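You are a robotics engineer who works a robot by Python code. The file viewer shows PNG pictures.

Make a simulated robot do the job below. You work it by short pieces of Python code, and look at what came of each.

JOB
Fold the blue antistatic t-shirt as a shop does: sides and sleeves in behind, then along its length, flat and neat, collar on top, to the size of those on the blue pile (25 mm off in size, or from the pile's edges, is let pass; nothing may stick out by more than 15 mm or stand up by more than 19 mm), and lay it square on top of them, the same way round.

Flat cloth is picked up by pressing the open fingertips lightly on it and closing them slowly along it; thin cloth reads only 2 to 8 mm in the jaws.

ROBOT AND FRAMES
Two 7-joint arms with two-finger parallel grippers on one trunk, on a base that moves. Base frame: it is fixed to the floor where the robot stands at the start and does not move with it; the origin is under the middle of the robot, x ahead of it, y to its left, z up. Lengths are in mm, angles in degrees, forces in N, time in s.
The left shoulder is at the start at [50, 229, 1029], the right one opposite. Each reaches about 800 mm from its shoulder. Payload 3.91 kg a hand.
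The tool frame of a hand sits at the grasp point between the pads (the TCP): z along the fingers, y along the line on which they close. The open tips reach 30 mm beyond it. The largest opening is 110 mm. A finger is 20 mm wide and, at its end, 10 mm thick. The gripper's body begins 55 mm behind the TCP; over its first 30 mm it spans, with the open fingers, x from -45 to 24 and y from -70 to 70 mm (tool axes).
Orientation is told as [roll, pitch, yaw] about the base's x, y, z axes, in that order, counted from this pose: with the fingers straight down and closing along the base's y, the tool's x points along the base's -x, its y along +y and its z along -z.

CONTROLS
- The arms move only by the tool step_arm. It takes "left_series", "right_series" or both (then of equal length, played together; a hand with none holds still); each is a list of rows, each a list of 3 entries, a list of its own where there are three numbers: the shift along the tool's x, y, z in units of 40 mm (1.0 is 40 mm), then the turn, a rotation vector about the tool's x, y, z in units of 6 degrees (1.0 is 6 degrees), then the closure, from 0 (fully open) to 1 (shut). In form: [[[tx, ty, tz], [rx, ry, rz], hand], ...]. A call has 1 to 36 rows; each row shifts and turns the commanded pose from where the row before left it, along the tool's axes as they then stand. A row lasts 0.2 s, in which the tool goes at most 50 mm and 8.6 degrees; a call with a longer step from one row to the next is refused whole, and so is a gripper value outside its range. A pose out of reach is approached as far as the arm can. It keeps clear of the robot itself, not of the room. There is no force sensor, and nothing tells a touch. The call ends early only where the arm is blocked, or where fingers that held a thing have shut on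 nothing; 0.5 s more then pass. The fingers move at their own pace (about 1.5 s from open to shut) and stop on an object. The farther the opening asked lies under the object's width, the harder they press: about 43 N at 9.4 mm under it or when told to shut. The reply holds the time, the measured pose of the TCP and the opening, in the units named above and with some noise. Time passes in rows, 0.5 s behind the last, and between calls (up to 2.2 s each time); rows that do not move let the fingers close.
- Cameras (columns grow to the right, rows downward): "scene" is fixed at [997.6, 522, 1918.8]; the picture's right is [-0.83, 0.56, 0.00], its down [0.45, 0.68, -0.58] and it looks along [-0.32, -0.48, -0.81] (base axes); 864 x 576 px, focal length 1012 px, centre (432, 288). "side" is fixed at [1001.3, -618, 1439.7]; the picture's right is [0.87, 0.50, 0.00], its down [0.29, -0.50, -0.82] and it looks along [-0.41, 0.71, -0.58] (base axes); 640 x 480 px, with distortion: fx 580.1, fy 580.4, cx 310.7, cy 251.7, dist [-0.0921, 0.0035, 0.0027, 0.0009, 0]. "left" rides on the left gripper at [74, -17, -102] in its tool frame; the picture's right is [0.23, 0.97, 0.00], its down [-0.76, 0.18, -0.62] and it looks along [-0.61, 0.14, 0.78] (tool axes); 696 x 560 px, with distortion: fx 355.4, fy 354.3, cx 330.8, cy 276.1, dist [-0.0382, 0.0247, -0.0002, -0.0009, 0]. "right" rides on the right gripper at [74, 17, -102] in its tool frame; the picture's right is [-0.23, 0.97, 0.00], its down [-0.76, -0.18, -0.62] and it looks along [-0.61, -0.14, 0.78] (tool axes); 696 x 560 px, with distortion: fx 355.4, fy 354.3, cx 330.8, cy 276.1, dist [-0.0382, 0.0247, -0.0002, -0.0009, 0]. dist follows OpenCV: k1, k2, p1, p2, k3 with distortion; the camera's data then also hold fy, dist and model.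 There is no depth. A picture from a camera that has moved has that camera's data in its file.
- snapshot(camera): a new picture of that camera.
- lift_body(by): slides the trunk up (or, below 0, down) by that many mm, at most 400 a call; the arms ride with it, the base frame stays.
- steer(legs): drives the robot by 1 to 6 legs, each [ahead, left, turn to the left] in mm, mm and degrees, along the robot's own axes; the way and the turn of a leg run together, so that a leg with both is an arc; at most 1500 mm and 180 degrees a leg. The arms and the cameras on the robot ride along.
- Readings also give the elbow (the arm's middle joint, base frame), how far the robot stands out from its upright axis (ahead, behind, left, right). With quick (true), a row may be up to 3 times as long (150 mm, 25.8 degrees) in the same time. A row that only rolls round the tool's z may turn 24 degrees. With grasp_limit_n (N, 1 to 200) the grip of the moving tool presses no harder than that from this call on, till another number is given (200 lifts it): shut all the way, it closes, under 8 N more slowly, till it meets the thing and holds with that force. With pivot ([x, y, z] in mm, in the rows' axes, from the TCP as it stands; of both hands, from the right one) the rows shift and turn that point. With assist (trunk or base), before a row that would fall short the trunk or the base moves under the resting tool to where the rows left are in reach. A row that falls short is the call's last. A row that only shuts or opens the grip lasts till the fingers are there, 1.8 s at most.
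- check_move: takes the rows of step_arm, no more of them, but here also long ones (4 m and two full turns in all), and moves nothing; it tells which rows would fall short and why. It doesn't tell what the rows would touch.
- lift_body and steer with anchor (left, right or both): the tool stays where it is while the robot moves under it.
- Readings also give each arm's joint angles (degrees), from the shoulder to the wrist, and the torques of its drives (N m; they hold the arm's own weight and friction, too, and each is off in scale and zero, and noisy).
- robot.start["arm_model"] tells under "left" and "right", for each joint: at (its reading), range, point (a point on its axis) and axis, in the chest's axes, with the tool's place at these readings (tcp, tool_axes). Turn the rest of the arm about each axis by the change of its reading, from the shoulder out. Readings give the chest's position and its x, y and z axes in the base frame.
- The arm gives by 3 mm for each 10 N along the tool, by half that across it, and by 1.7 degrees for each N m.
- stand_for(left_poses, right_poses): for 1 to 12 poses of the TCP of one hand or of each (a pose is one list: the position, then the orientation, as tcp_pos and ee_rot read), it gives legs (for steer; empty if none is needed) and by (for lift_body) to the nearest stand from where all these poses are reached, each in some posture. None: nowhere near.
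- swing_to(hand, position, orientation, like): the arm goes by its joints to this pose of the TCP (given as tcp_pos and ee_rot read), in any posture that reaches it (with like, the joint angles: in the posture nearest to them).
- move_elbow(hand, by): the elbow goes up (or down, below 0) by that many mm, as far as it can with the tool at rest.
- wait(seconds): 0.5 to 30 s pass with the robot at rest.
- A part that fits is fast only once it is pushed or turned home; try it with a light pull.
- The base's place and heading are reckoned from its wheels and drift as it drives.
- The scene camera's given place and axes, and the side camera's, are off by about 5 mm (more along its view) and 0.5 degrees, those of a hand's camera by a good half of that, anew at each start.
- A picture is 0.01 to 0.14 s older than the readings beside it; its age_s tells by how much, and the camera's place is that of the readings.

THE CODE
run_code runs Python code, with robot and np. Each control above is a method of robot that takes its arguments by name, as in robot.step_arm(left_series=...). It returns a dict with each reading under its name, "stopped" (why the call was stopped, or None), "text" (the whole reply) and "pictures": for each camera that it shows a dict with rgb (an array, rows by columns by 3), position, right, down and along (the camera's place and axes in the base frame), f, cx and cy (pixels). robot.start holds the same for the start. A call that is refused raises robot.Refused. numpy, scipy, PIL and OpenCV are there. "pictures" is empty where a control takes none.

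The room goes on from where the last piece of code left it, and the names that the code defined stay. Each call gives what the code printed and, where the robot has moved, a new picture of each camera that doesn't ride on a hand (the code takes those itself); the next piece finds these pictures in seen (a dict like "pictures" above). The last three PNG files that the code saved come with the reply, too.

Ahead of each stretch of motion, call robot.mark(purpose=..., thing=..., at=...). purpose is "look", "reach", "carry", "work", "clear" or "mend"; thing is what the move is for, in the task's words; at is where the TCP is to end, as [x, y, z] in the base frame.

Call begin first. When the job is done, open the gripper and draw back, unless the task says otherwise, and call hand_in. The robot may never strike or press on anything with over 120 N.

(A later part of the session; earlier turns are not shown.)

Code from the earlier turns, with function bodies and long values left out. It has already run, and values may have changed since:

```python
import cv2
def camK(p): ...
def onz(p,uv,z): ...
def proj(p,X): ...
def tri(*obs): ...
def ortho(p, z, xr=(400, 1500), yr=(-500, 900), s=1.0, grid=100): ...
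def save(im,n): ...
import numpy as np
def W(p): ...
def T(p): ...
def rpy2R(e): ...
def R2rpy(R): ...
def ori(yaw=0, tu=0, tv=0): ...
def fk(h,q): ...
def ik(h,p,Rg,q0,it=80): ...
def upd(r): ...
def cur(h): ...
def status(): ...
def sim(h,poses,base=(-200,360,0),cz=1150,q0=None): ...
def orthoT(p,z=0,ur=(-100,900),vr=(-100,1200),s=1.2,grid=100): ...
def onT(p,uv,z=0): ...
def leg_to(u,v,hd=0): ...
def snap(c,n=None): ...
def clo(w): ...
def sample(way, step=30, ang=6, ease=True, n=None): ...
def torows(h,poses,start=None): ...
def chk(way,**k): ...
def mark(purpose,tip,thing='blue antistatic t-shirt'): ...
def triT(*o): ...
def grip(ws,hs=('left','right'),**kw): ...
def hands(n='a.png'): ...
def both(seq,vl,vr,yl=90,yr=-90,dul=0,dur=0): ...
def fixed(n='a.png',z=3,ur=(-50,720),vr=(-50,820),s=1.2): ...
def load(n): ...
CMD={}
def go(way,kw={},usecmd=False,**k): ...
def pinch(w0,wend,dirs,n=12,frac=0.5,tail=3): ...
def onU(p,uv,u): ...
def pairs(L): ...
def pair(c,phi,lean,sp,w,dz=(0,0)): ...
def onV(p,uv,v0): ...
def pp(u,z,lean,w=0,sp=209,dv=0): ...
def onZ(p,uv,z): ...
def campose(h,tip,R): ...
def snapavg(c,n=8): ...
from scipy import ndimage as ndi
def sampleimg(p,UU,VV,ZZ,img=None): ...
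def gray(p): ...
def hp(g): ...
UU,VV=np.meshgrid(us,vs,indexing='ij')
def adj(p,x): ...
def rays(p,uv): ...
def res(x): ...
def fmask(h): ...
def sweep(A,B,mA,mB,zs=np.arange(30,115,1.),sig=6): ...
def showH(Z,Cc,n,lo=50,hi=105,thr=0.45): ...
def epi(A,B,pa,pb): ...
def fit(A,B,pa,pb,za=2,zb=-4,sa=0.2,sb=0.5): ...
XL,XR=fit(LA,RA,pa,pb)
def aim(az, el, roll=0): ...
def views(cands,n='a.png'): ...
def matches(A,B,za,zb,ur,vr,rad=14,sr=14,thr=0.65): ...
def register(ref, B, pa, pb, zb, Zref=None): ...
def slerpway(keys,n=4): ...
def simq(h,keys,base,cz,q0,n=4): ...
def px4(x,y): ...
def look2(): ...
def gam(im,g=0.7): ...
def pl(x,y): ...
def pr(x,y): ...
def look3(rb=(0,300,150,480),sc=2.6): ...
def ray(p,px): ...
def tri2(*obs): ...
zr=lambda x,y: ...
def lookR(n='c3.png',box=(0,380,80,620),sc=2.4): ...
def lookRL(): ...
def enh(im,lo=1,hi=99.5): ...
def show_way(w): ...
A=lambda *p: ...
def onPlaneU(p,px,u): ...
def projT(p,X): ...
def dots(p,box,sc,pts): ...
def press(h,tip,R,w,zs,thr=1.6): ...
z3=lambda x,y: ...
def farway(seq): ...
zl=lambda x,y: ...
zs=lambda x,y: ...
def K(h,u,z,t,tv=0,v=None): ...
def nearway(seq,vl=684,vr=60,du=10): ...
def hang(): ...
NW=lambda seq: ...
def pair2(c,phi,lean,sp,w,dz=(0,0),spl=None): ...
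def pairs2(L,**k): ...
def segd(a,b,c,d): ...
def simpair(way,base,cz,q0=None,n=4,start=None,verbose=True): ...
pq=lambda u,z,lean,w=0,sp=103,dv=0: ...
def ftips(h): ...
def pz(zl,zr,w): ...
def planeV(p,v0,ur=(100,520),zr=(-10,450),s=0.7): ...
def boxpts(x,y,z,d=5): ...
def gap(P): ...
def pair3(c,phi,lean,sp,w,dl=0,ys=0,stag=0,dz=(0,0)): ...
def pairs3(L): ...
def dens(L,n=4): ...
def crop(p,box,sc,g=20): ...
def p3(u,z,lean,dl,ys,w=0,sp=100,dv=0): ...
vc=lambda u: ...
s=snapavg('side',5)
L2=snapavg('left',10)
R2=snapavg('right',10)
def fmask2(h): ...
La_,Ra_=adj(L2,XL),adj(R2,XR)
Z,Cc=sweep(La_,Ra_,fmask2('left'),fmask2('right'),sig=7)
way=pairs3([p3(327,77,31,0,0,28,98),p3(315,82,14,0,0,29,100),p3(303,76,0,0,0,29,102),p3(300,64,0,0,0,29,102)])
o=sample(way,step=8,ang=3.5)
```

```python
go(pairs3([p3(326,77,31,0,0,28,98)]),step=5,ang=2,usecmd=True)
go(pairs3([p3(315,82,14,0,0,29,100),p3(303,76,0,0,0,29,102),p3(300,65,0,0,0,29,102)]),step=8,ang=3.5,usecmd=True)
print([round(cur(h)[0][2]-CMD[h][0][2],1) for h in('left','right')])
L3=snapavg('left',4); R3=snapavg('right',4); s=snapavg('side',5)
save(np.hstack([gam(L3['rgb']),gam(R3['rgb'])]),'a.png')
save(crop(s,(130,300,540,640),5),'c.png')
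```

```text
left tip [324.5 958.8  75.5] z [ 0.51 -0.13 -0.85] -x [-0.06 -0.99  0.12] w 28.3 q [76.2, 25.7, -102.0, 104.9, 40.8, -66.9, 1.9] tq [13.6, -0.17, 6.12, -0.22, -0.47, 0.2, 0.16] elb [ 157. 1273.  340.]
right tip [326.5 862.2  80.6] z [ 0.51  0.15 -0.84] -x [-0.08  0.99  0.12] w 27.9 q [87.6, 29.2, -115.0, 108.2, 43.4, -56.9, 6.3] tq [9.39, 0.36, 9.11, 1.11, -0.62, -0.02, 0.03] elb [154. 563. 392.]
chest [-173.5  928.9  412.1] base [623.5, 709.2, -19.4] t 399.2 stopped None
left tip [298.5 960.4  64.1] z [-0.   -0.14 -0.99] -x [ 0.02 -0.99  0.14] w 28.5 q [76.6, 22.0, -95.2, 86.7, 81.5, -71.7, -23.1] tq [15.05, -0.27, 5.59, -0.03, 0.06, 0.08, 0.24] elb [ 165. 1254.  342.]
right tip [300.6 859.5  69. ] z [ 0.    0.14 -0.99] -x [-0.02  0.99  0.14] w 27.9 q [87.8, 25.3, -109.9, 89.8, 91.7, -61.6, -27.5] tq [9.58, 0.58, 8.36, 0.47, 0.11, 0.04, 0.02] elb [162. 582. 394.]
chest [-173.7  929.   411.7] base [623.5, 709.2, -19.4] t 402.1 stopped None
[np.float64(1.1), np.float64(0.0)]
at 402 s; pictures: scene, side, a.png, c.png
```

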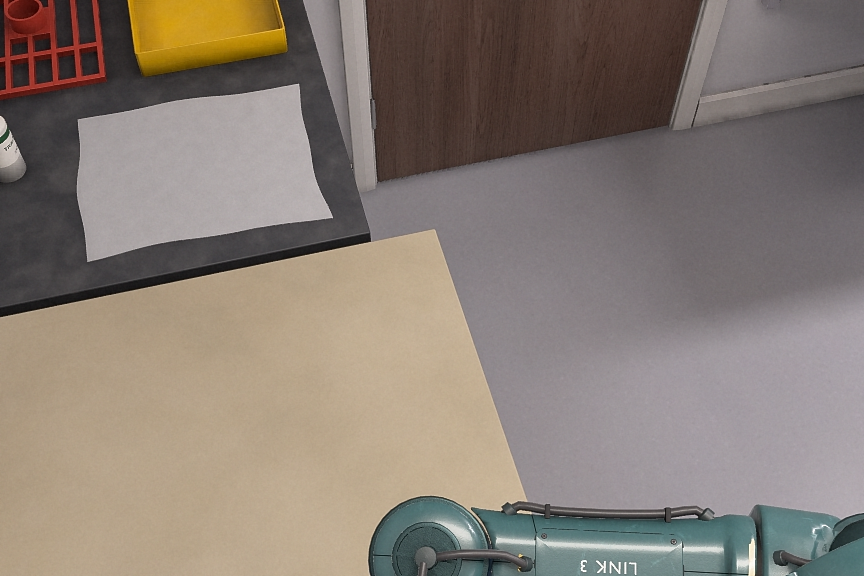

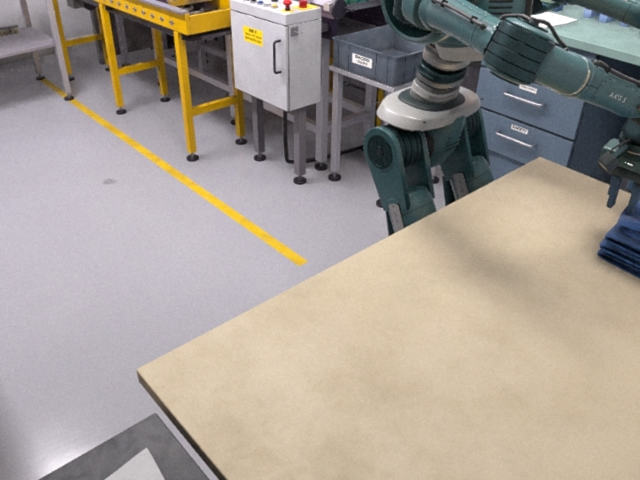

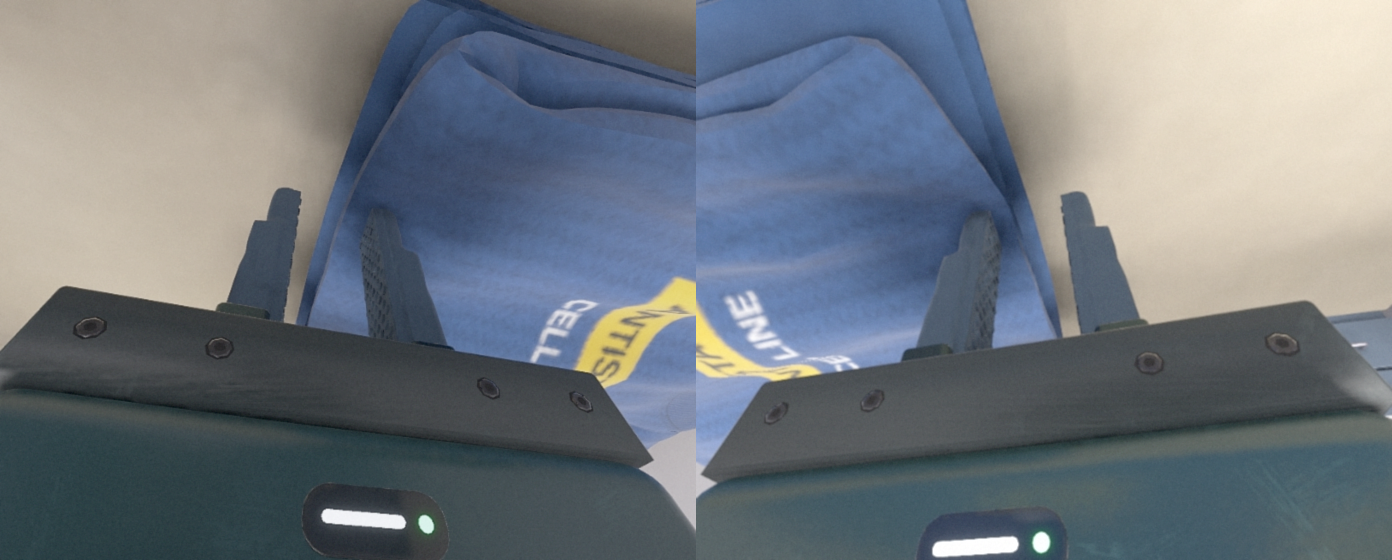

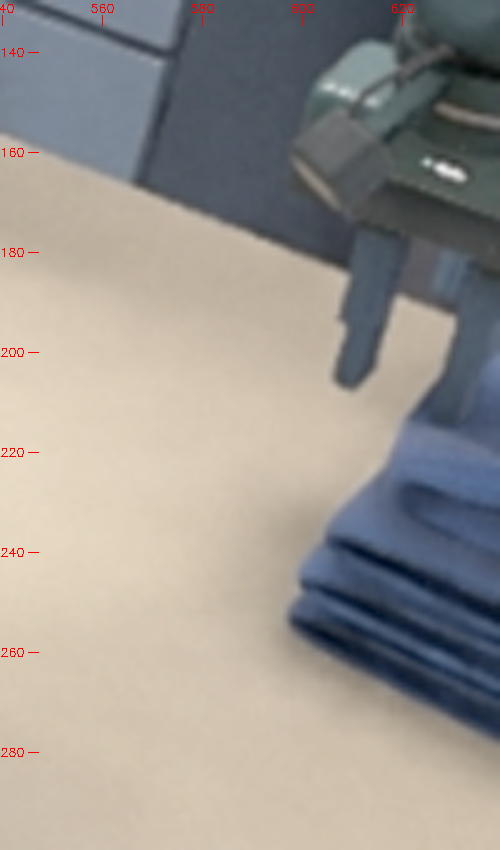

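```python
mark('clear',(320,912,250))
way={'left':[((299,966,100),ori(-88,0,-8),clo(34)),((305,1005,175),ori(-60,5,-8),clo(45)),((320,1022,250),ori(-15,13,-8),clo(60))],
     'right':[((301,854,104),ori(88,0,8),clo(34)),((305,817,175),ori(60,5,8),clo(45)),((320,802,250),ori(15,13,8),clo(60))]}
o=sample(way,step=26,ang=7); print([gap((x,y))[0] for x,y in zip(o['left'],o['right'])])
chk(way,step=26,ang=7)
go(way,step=26,ang=7)
L4=snapavg('left',12); R4=snapavg('right',12)
save(np.hstack([gam(L4['rgb']),gam(R4['rgb'])]),'a.png')
save(np.hstack([gam(orthoT(p,70,(260,720),(720,1120),0.6,50)) for p in(L4,R4)]),'b.png')
```

```text
[39, 44, 56, 70, 85, 98, 98, 94, 92, 91, 91, 93, 96, 97]
14 rows: every row is in reach
left tip [ 320.2 1021.7  250.2] z [ 0.22 -0.14 -0.97] -x [ 0.94 -0.24  0.25] w 59.5 q [94.2, 35.6, -85.9, 103.0, 85.9, -83.3, 52.8] tq [14.11, -0.21, 6.12, -1.82, -0.2, 0.23, 0.17] elb [ 142. 1321.  432.]
right tip [320.5 801.7 250.2] z [ 0.22  0.14 -0.97] -x [0.94 0.24 0.25] w 60.1 q [109.6, 39.2, -105.6, 104.2, 96.1, -70.8, 48.7] tq [9.28, -0.03, 9.49, -1.89, -0.15, 0.25, -0.07] elb [114. 518. 491.]
chest [-173.6  929.1  411.3] base [623.5, 709.2, -19.4] t 405.6 stopped None
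at 406 s; pictures: scene, side, a.png, b.png
```

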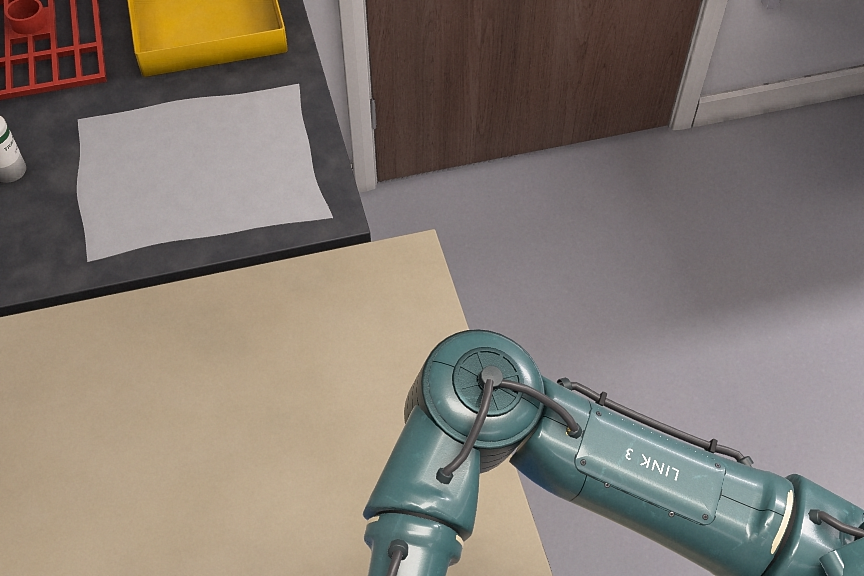

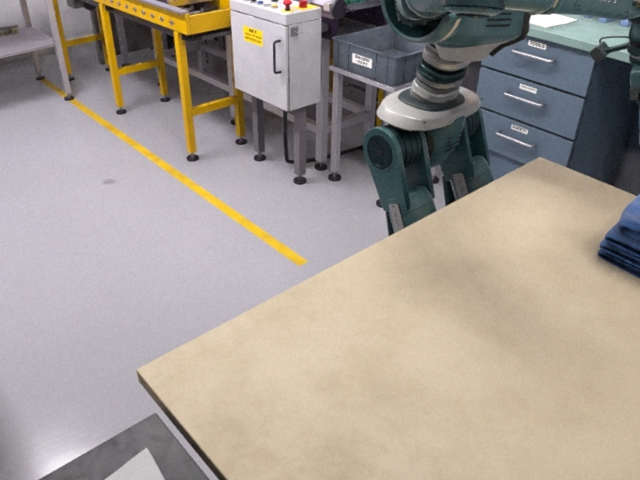

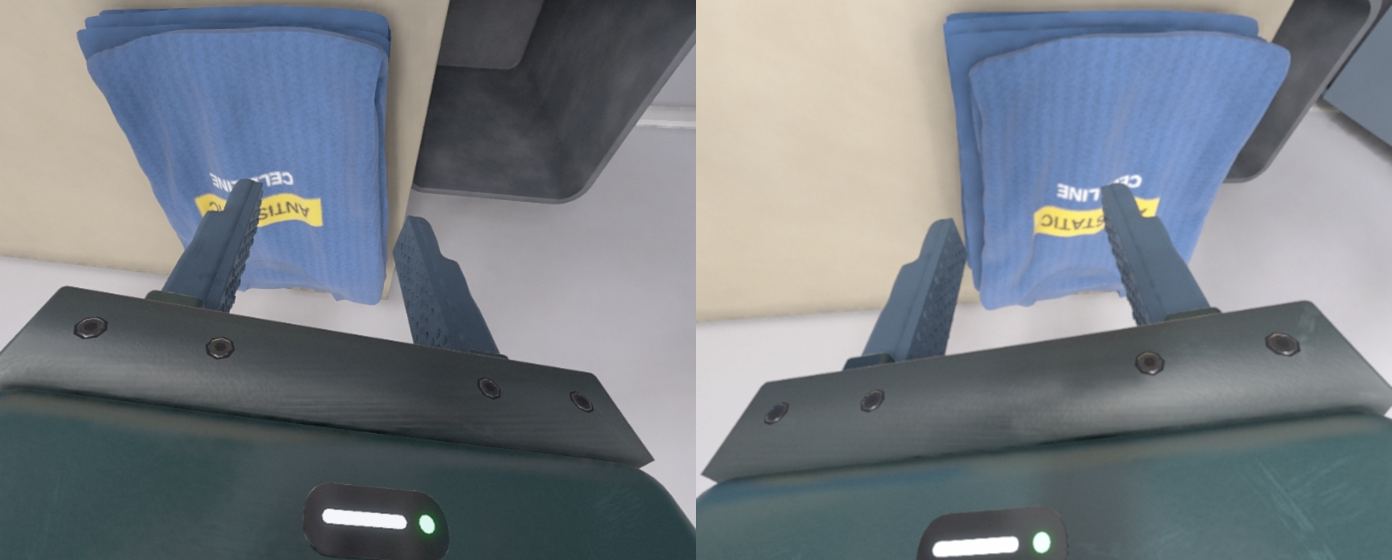

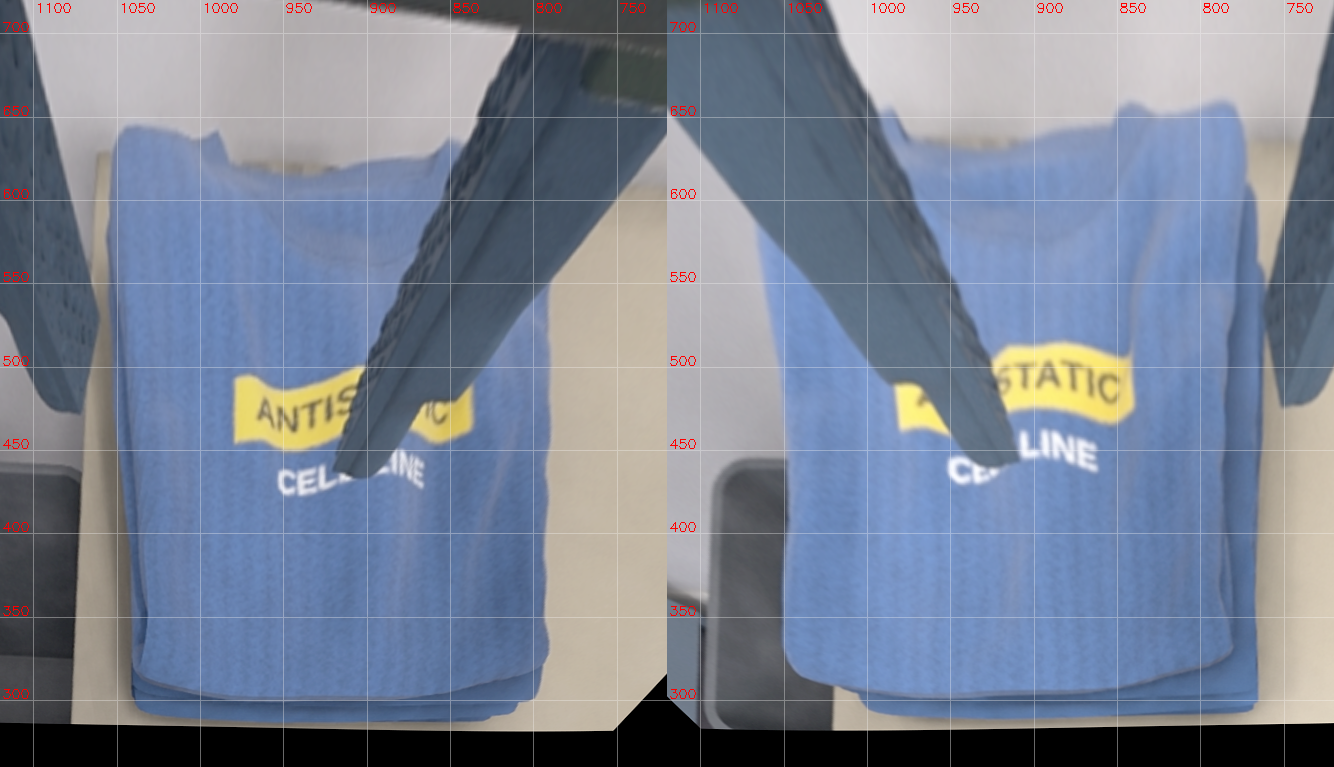

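```python
def fmask3(h,img=None):
    m=np.ones((560,696),np.uint8)
    pl=np.array([(0,340),(60,282),(145,288),(160,283),(203,208),(220,205),(232,174),(268,176),(262,230),(238,304),(410,330),(390,255),(402,214),(430,214),(446,255),(466,263),(497,345),(600,368),(696,440),(696,560),(0,560)])
    pr=np.array([(0,440),(62,378),(145,352),(165,345),(200,262),(220,255),(236,214),(262,214),(274,255),(254,348),(440,318),(403,240),(402,182),(436,180),(446,212),(466,214),(512,300),(615,297),(696,400),(696,560),(0,560)])
    cv2.fillPoly(m,[pl if h=='left' else pr],0); return m.astype(np.float32)
pa,pb=matches(adj(L4,XL),adj(R4,XR),72,72,(310,650),(790,1050)); print(len(pa))
xl,xr=fit(L4,R4,pa,pb)
La_,Ra_=adj(L4,xl),adj(R4,xr)
Z4,C4=sweep(La_,Ra_,fmask3('left'),fmask3('right'),sig=6); im1=showH(Z4,C4,None)
Z4b,C4b=sweep(adj(L4,XL),adj(R4,XR),fmask3('left'),fmask3('right'),sig=6); im2=showH(Z4b,C4b,None)
save(np.hstack([im1,im2]),'a.png')
save(np.hstack([crop(L4,(0,320,60,420),2.7),crop(R4,(0,320,230,610),2.7)]),'b.png')
```

```text
97
[ 0.06  0.05  0.27  0.05 -0.11  3.94 -0.03  0.05 -1.28 -0.12  0.24 -8.36] 0.147105865892245
at 406 s; pictures: a.png, b.png
```

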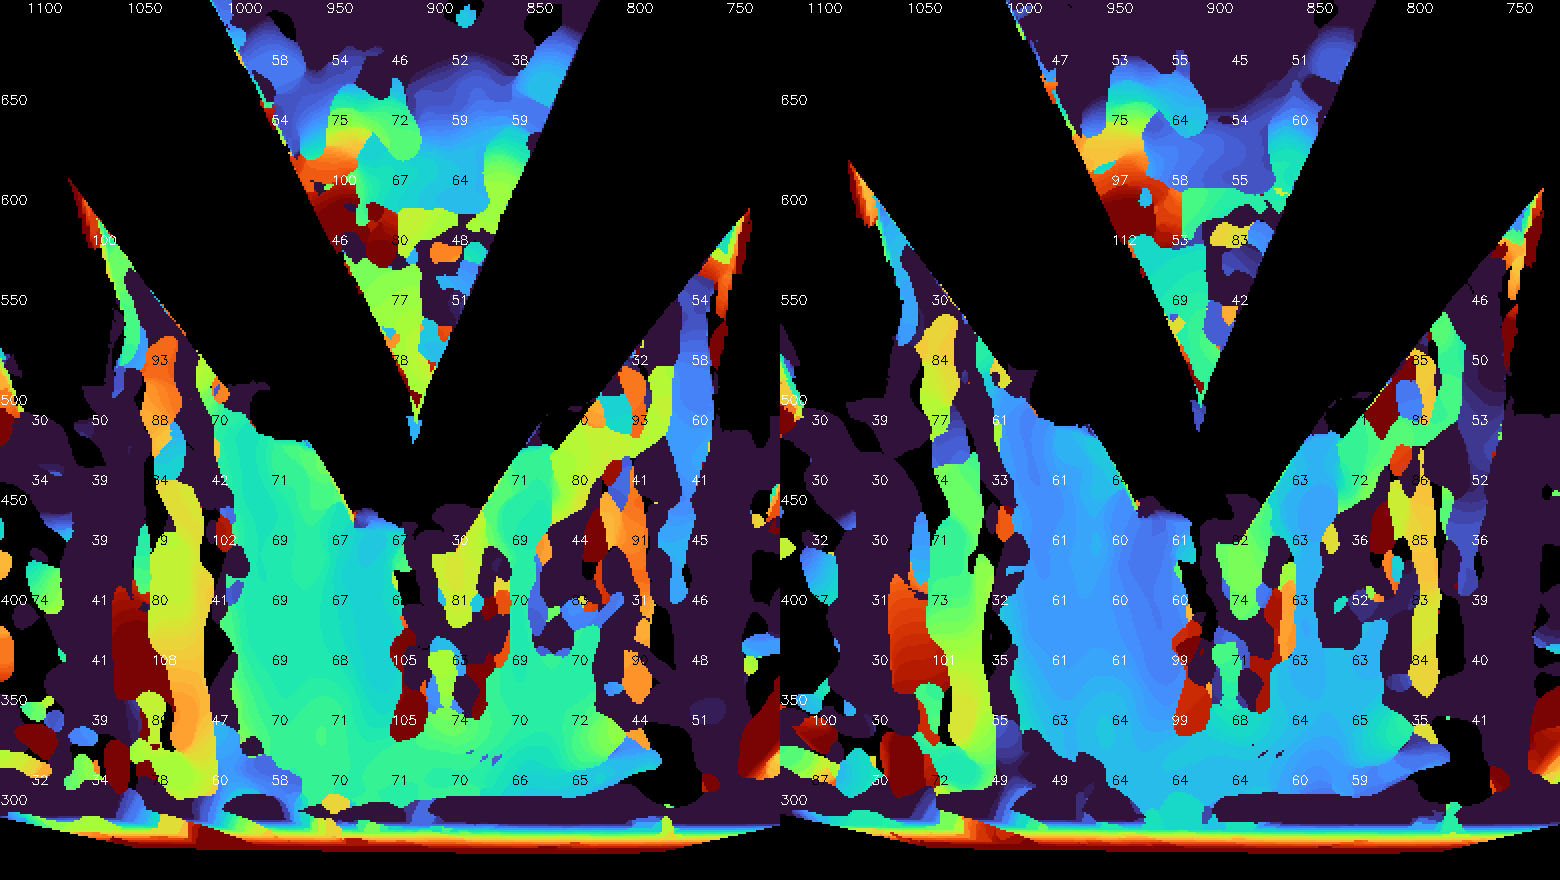

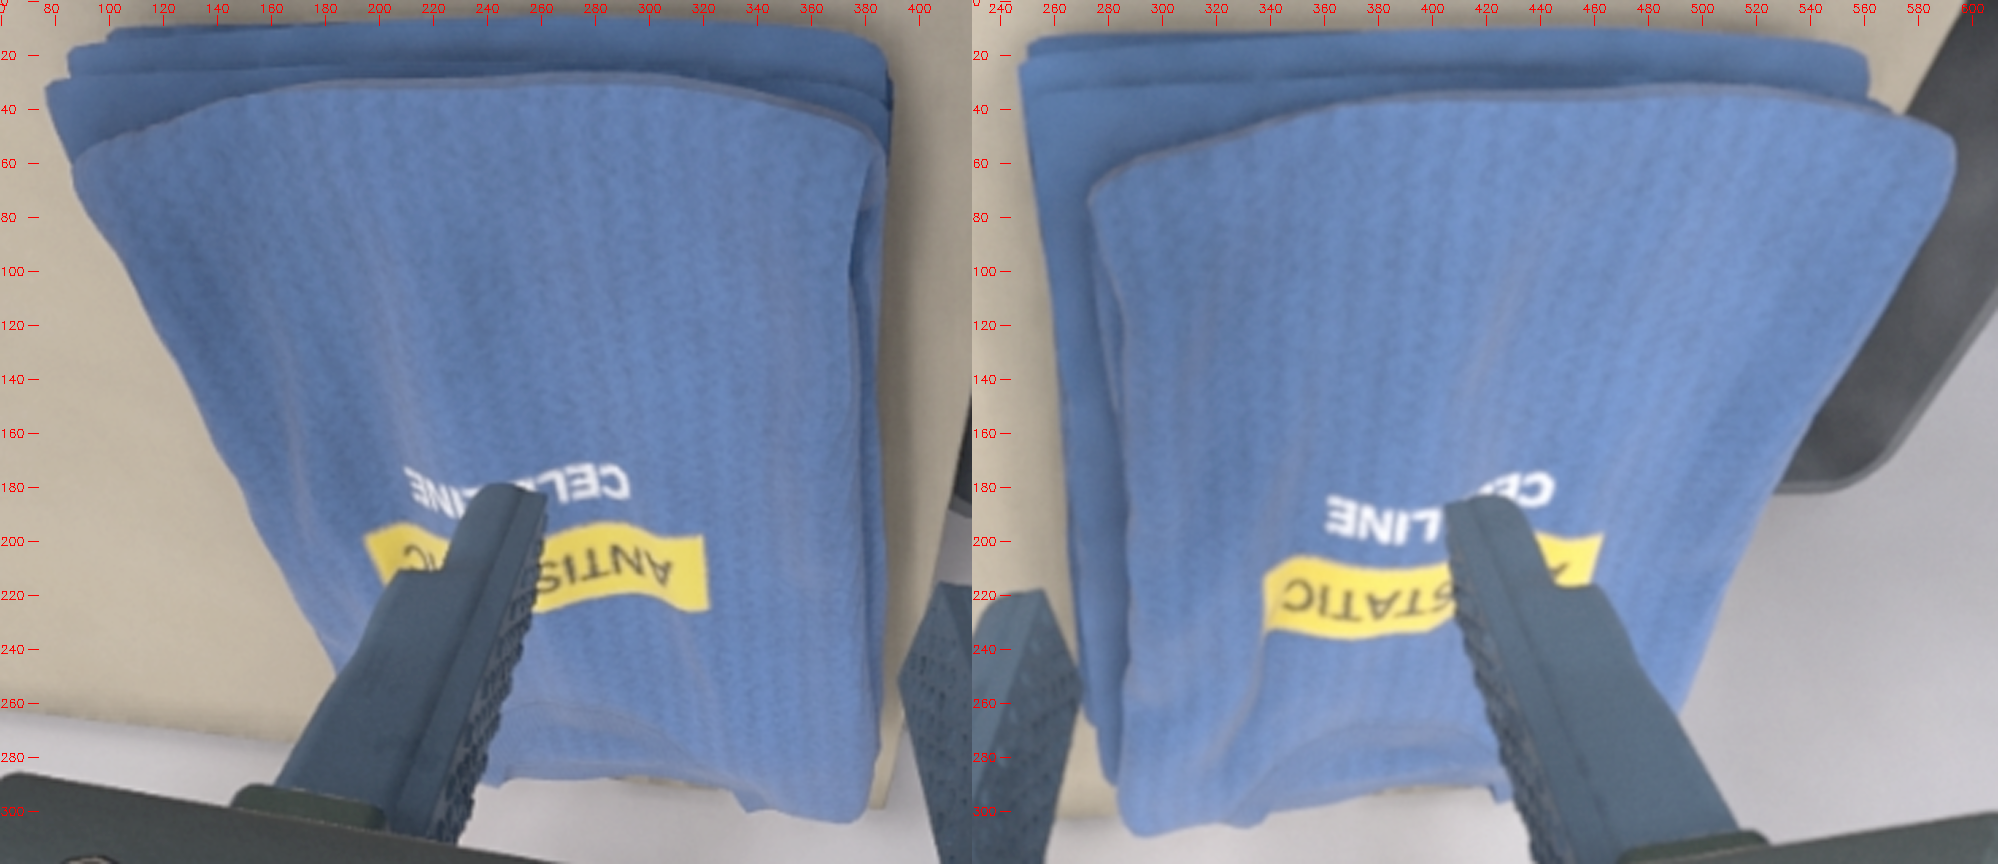

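```python
grip([110])
L5=snapavg('left',16); R5=snapavg('right',16)
save(np.hstack([crop(L5,(0,340,40,420),2.5),crop(R5,(0,340,230,620),2.5)]),'b.png')
save(np.hstack([gam(orthoT(p,75,(260,720),(720,1120),0.6,50)) for p in(adj(L5,xl),adj(R5,xr))]),'c.png')
```

```text
left tip [ 320.3 1021.7  250.3] z [ 0.22 -0.14 -0.97] -x [ 0.94 -0.24  0.25] w 109.7 q [94.2, 35.7, -85.9, 103.0, 85.9, -83.3, 52.8] tq [13.99, -0.29, 6.31, -1.66, -0.2, 0.22, 0.23] elb [ 142. 1321.  432.]
right tip [320.7 801.7 249.1] z [ 0.22  0.14 -0.97] -x [0.94 0.24 0.25] w 110.0 q [109.5, 39.2, -105.6, 104.2, 96.0, -70.7, 48.7] tq [9.2, 0.04, 9.47, -1.74, -0.13, 0.21, 0.04] elb [114. 518. 490.]
chest [-173.5  929.   411.3] base [623.5, 709.2, -19.4] t 406.5 stopped None
at 407 s; pictures: scene, side, b.png, c.png
```

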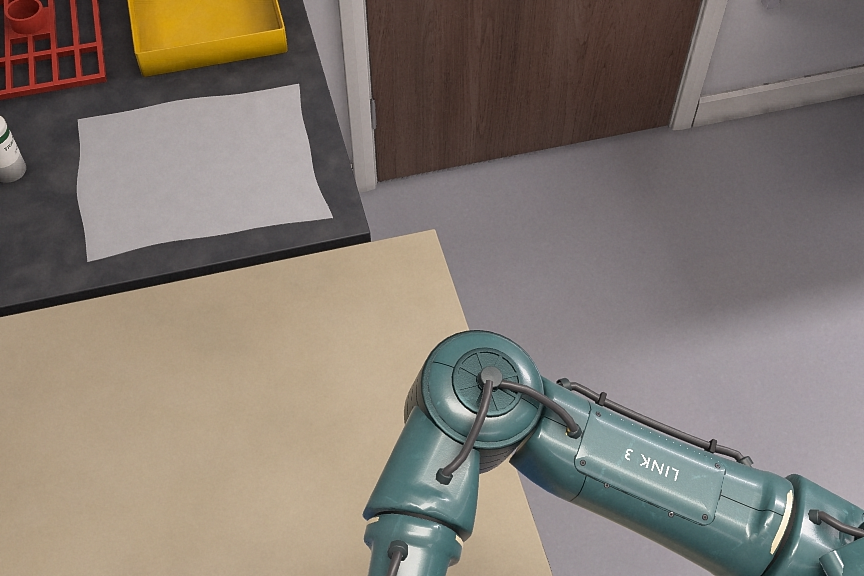

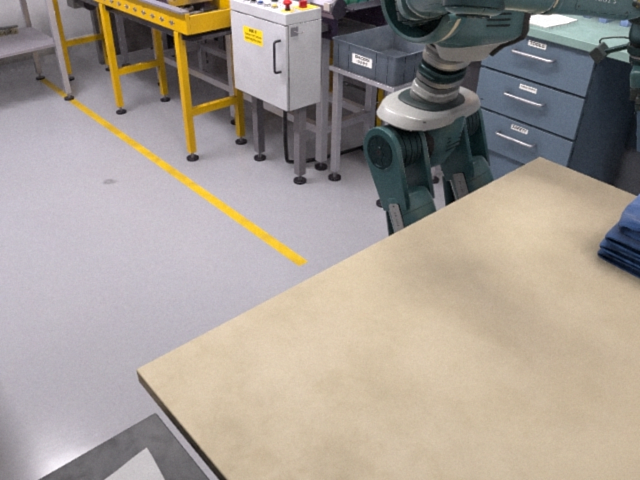

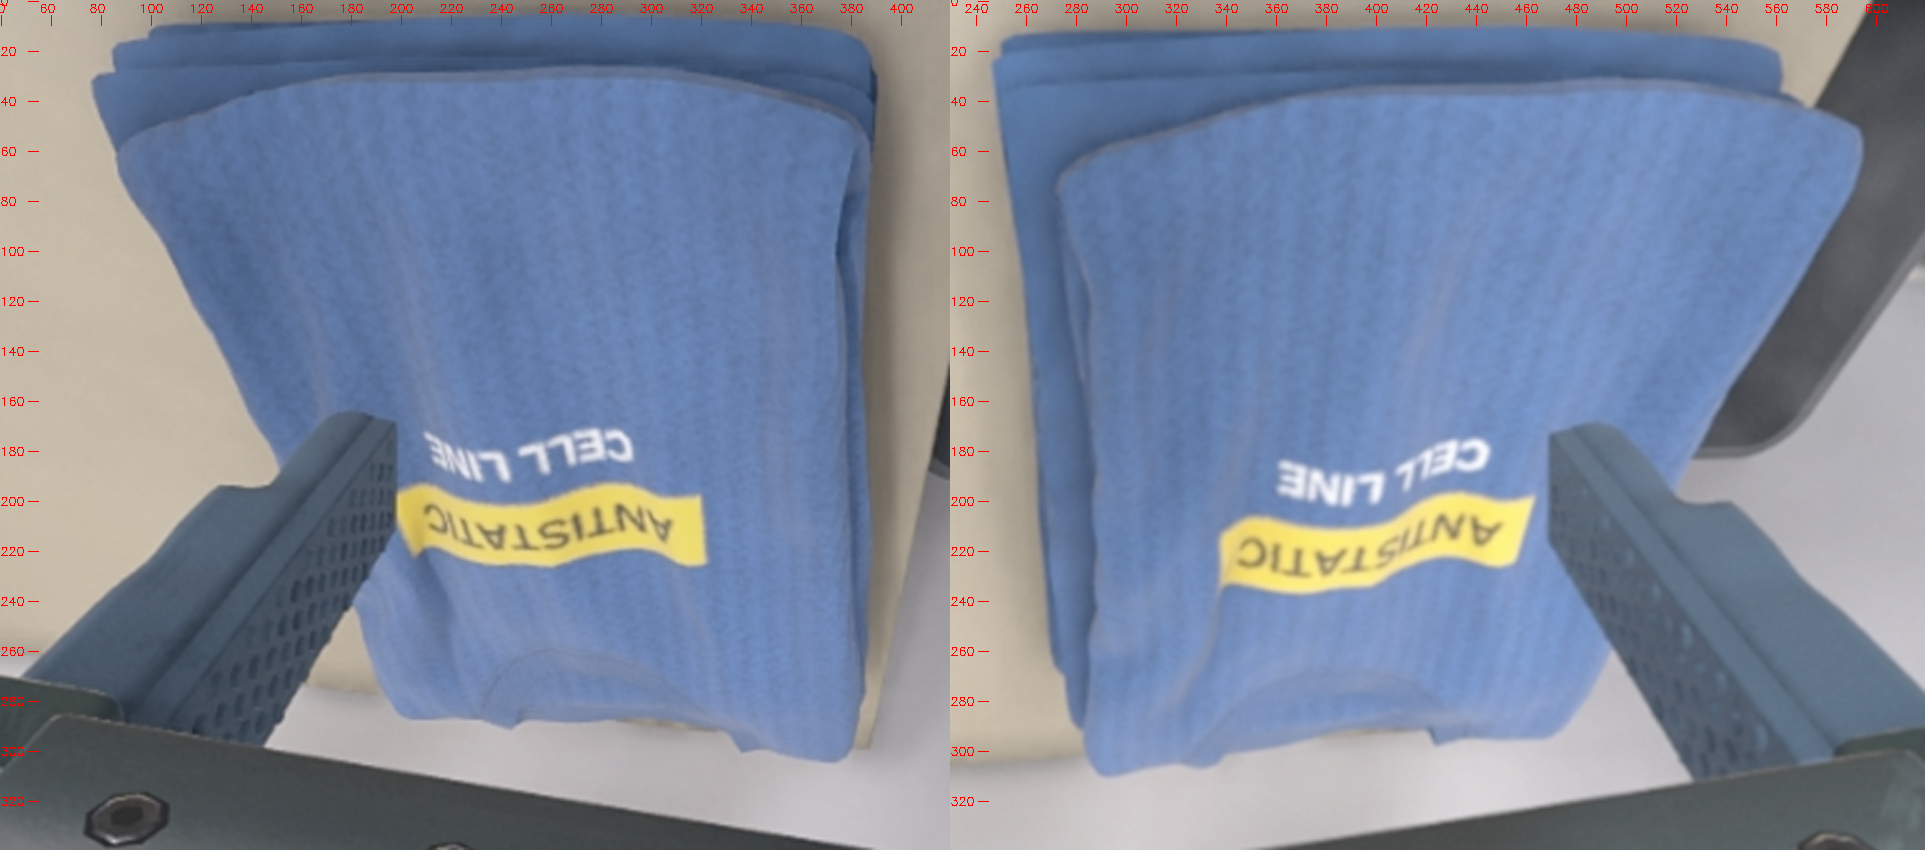

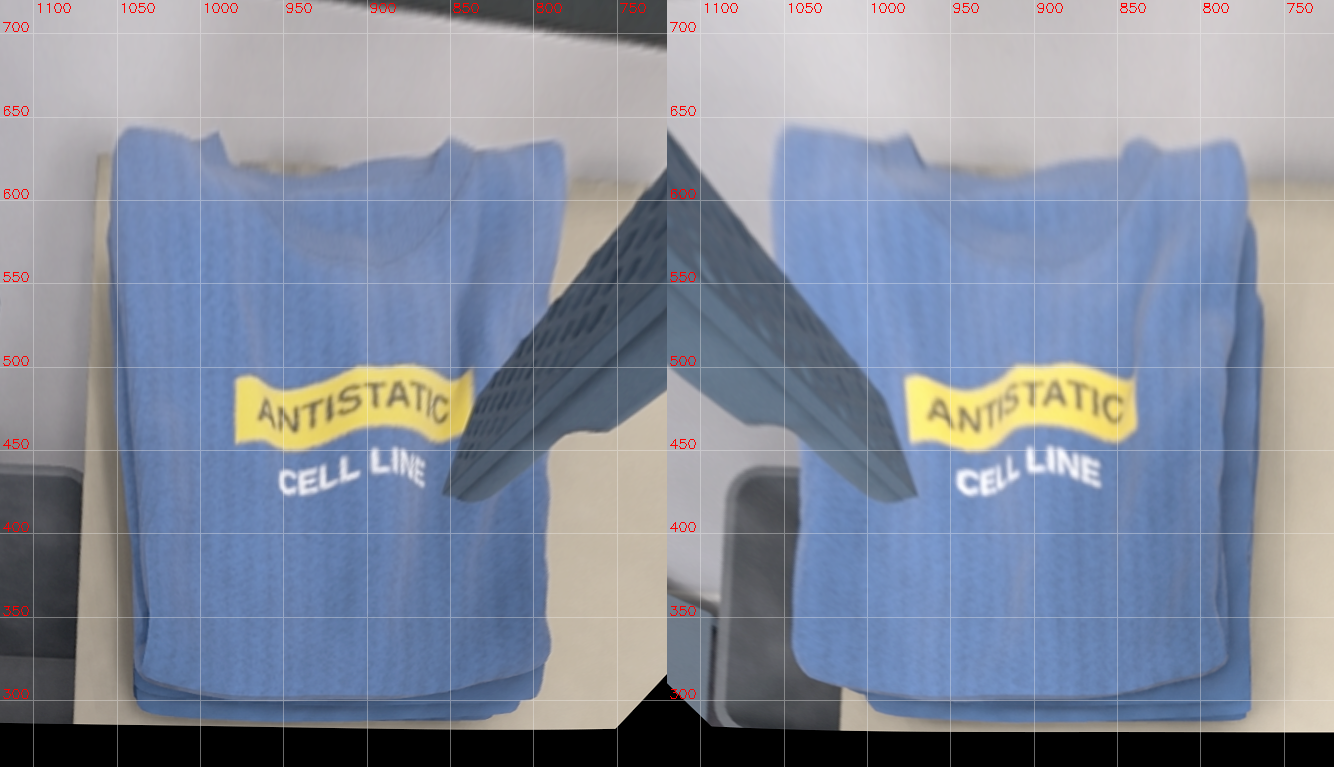

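```python
def fmask5(h):
    m=np.ones((560,696),np.uint8)
    pl=np.array([(0,262),(50,262),(124,190),(146,188),(170,160),(202,163),(202,214),(148,296),(480,340),(440,262),(462,224),(482,228),(520,275),(580,345),(696,345),(696,560),(0,560)])
    pr=np.array([(0,380),(85,362),(160,262),(185,228),(205,227),(223,262),(184,355),(522,308),(465,218),(465,168),(498,165),(522,195),(545,196),(622,286),(696,300),(696,560),(0,560)])
    cv2.fillPoly(m,[pl if h=='left' else pr],0); return m.astype(np.float32)
def vol(A_,B_,mA,mB,zs,sig=3.5):
    gA,gB=gray(A_),gray(B_); sc=[];ms=[]
    for z in zs:
        a=np.tanh(hp(sampleimg(A_,UU,VV,z,gA))/0.025); b=np.tanh(hp(sampleimg(B_,UU,VV,z,gB))/0.025)
        m=(sampleimg(A_,UU,VV,z,mA)*sampleimg(B_,UU,VV,z,mB)>0.99)
        G=lambda x:ndi.gaussian_filter(x*m,(sig*1.8,sig))
        sc.append(G(a*b)/np.sqrt(G(a*a)*G(b*b)+1e-5)*m); ms.append(m)
    return np.array(sc,np.float32),np.array(ms)
def sgm(S,p1=0.12,p2=3.0):
    Cst=1-S; tot=np.zeros_like(Cst)
    for ax in(1,2):
        X=np.moveaxis(Cst,ax,0); q1=p1*(2.0 if ax==1 else 1)
        for d in(1,-1):
            Y=X[::d]; out=np.empty_like(Y); out[0]=Y[0]
            for i in range(1,len(Y)):
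                p=out[i-1]; mn=p.min(0,keepdims=True); b=np.minimum(p,mn+p2)
                for k in(1,2):
                    b[k:]=np.minimum(b[k:],p[:-k]+q1*k**1.5); b[:-k]=np.minimum(b[:-k],p[k:]+q1*k**1.5)
                out[i]=Y[i]+b-mn
            tot+=np.moveaxis(out[::d],0,ax)
    return tot.argmin(0)
pa,pb=matches(adj(L5,xl),adj(R5,xr),73,73,(310,650),(790,1050),sr=9); print(len(pa))
xl5,xr5=fit(L5,R5,pa,pb)
zs=np.arange(45,112,1.)
S5,M5=vol(adj(L5,xl5),adj(R5,xr5),fmask5('left'),fmask5('right'),zs)
S4,M4=vol(adj(L4,xl),adj(R4,xr),fmask3('left'),fmask3('right'),zs)
k5=sgm(S5); k4=sgm(S4)
tk=lambda S,k:np.take_along_axis(S,k[None],0)[0]
save(np.hstack([showH(zs[k5],tk(S5,k5),None,thr=0.2),showH(zs[k4],tk(S4,k4),None,thr=0.2)]),'a.png')
```

```text
156
[ 0.03  0.09  0.29  0.09 -0.17  4.45  0.11 -0.15 -1.26 -0.2   0.38 -9.52] 0.20269088631506088
at 407 s; pictures: a.png
```

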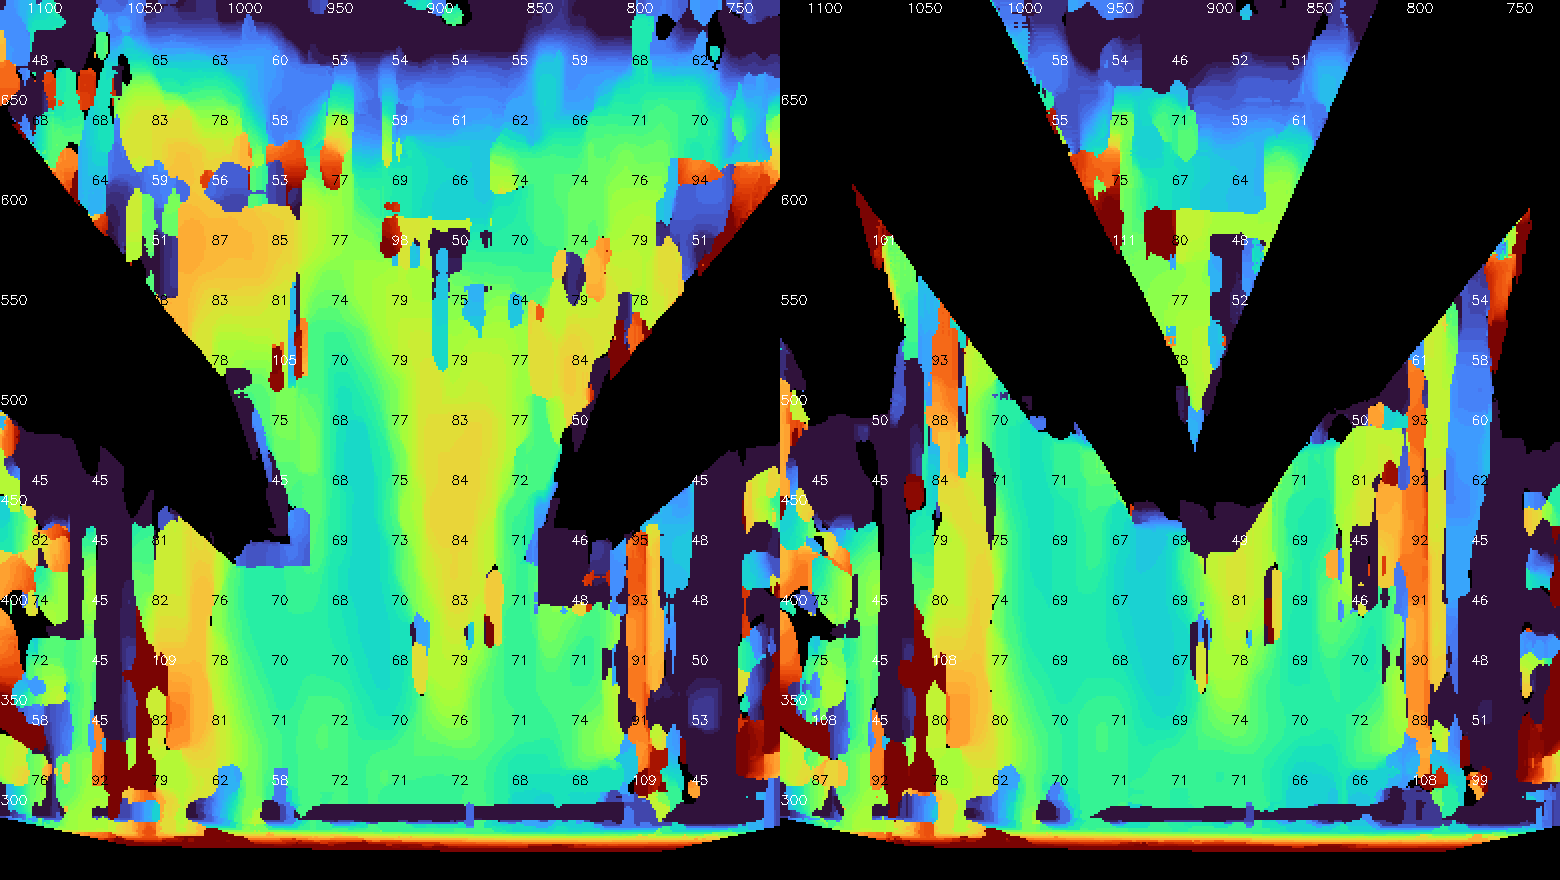

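```python
def enh2(p,box,sc):
    g=p['rgbf'][box[0]:box[1],box[2]:box[3]].astype(np.float32)
    g=cv2.resize(g,None,fx=sc,fy=sc,interpolation=cv2.INTER_CUBIC); y=g[...,2]
    blue=(g[...,2]-g[...,0])>25; lo,hi=np.percentile(y[blue],[1,99.5])
    return np.clip((g-lo*0.75)/(hi-lo*0.75)*235,0,255).astype(np.uint8)
save(np.hstack([enh2(L5,(0,320,60,410),2.8),enh2(R5,(0,320,240,610),2.8)]),'a.png')
s=snapavg('side',16); save(np.hstack([crop(s,(180,290,590,640),8),cv2.resize(gam(L3['rgb'][0:260,330:696]),(1239,880))]),'b.png')
```

```text
at 407 s; pictures: b.png
```

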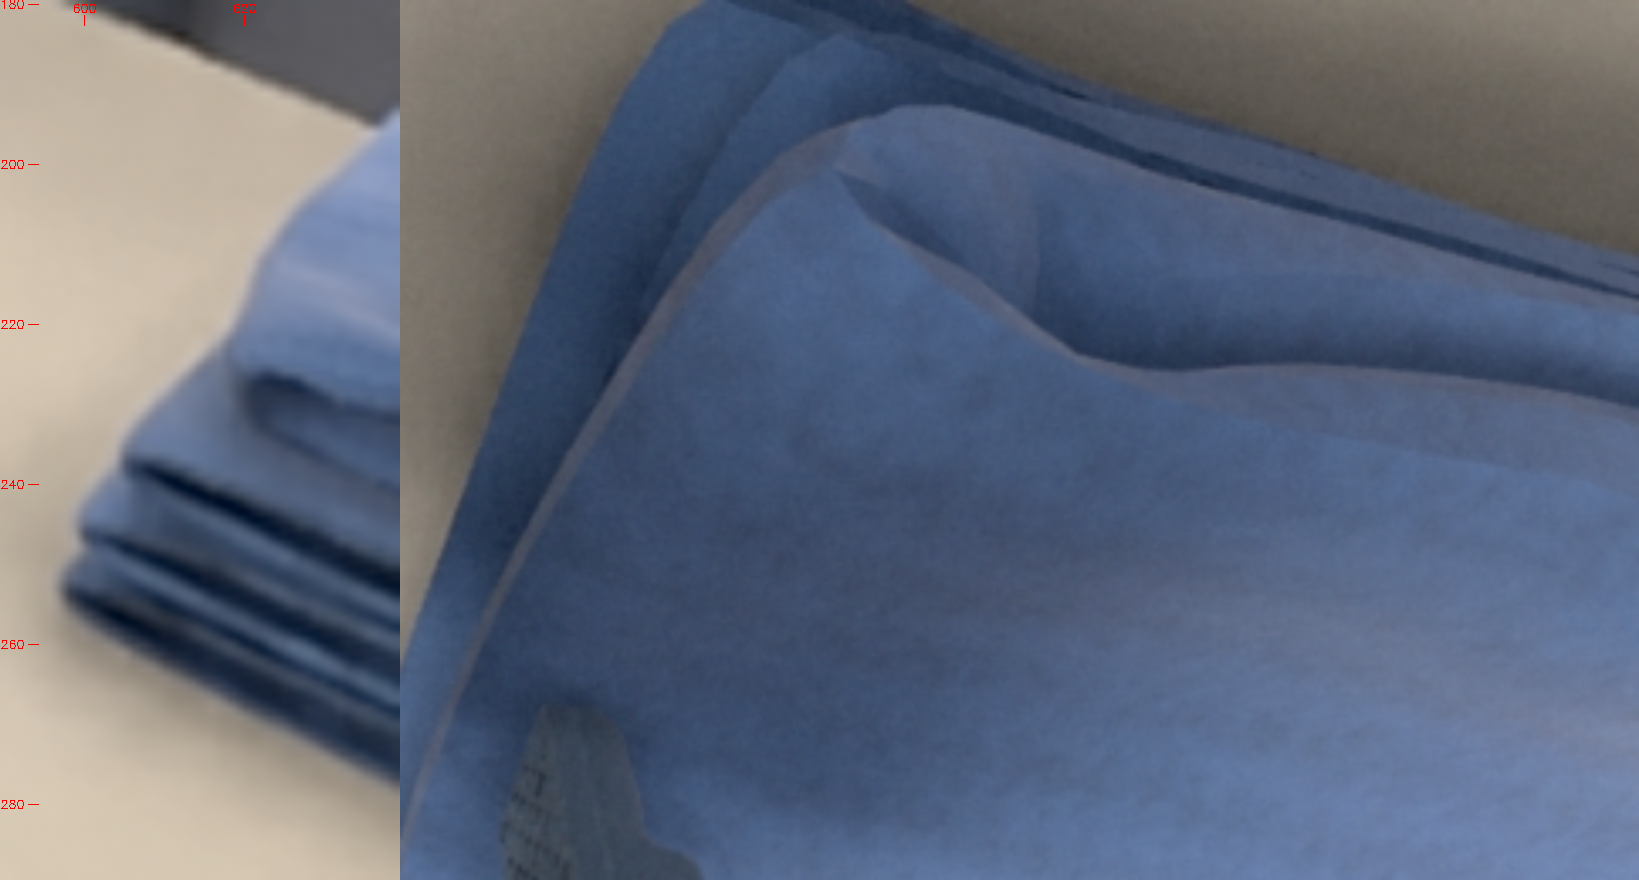

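```python
mark('reach',(345,915,64))
OL,OR=ori(0,0,0),ori(0,0,0)
way={'left':[((338,1018,130),ori(-4,3,-2),clo(30)),((343,1017,95),OL,clo(14)),((343,1017,63),OL,clo(14))],
     'right':[((341,810,134),ori(4,3,2),clo(30)),((347,811,99),OR,clo(14)),((347,811,67),OR,clo(14))]}
w1={h:way[h][:2] for h in way}
chk(way,step=18)
go(w1,step=18)
L6=snapavg('left',12); R6=snapavg('right',12)
save(np.hstack([gam(L6['rgb']),gam(R6['rgb'])]),'a1.png')
save(np.hstack([gam(orthoT(p,75,(260,720),(720,1120),0.6,50)) for p in(L6,R6)]),'b1.png')
```

```text
13 rows: every row is in reach
left tip [ 343.6 1017.    94.6] z [ 0.  0. -1.] -x [ 1. -0. -0.] w 13.5 q [81.1, 22.4, -94.5, 78.9, 83.3, -80.7, 57.5] tq [15.83, -0.32, 6.01, -0.67, -0.12, 0.03, 0.25] elb [ 168. 1256.  365.]
right tip [346.3 811.7  99.8] z [-0. -0. -1.] -x [ 1.  0. -0.] w 13.8 q [93.7, 23.0, -113.2, 79.9, 97.7, -69.4, 54.3] tq [11.07, 0.35, 8.88, -1.41, -0.09, 0.09, -0.05] elb [168. 595. 423.]
chest [-173.3  928.8  412.3] base [623.5, 709.2, -19.4] t 409.2 stopped None
at 409 s; pictures: scene, side, a1.png, b1.png
```

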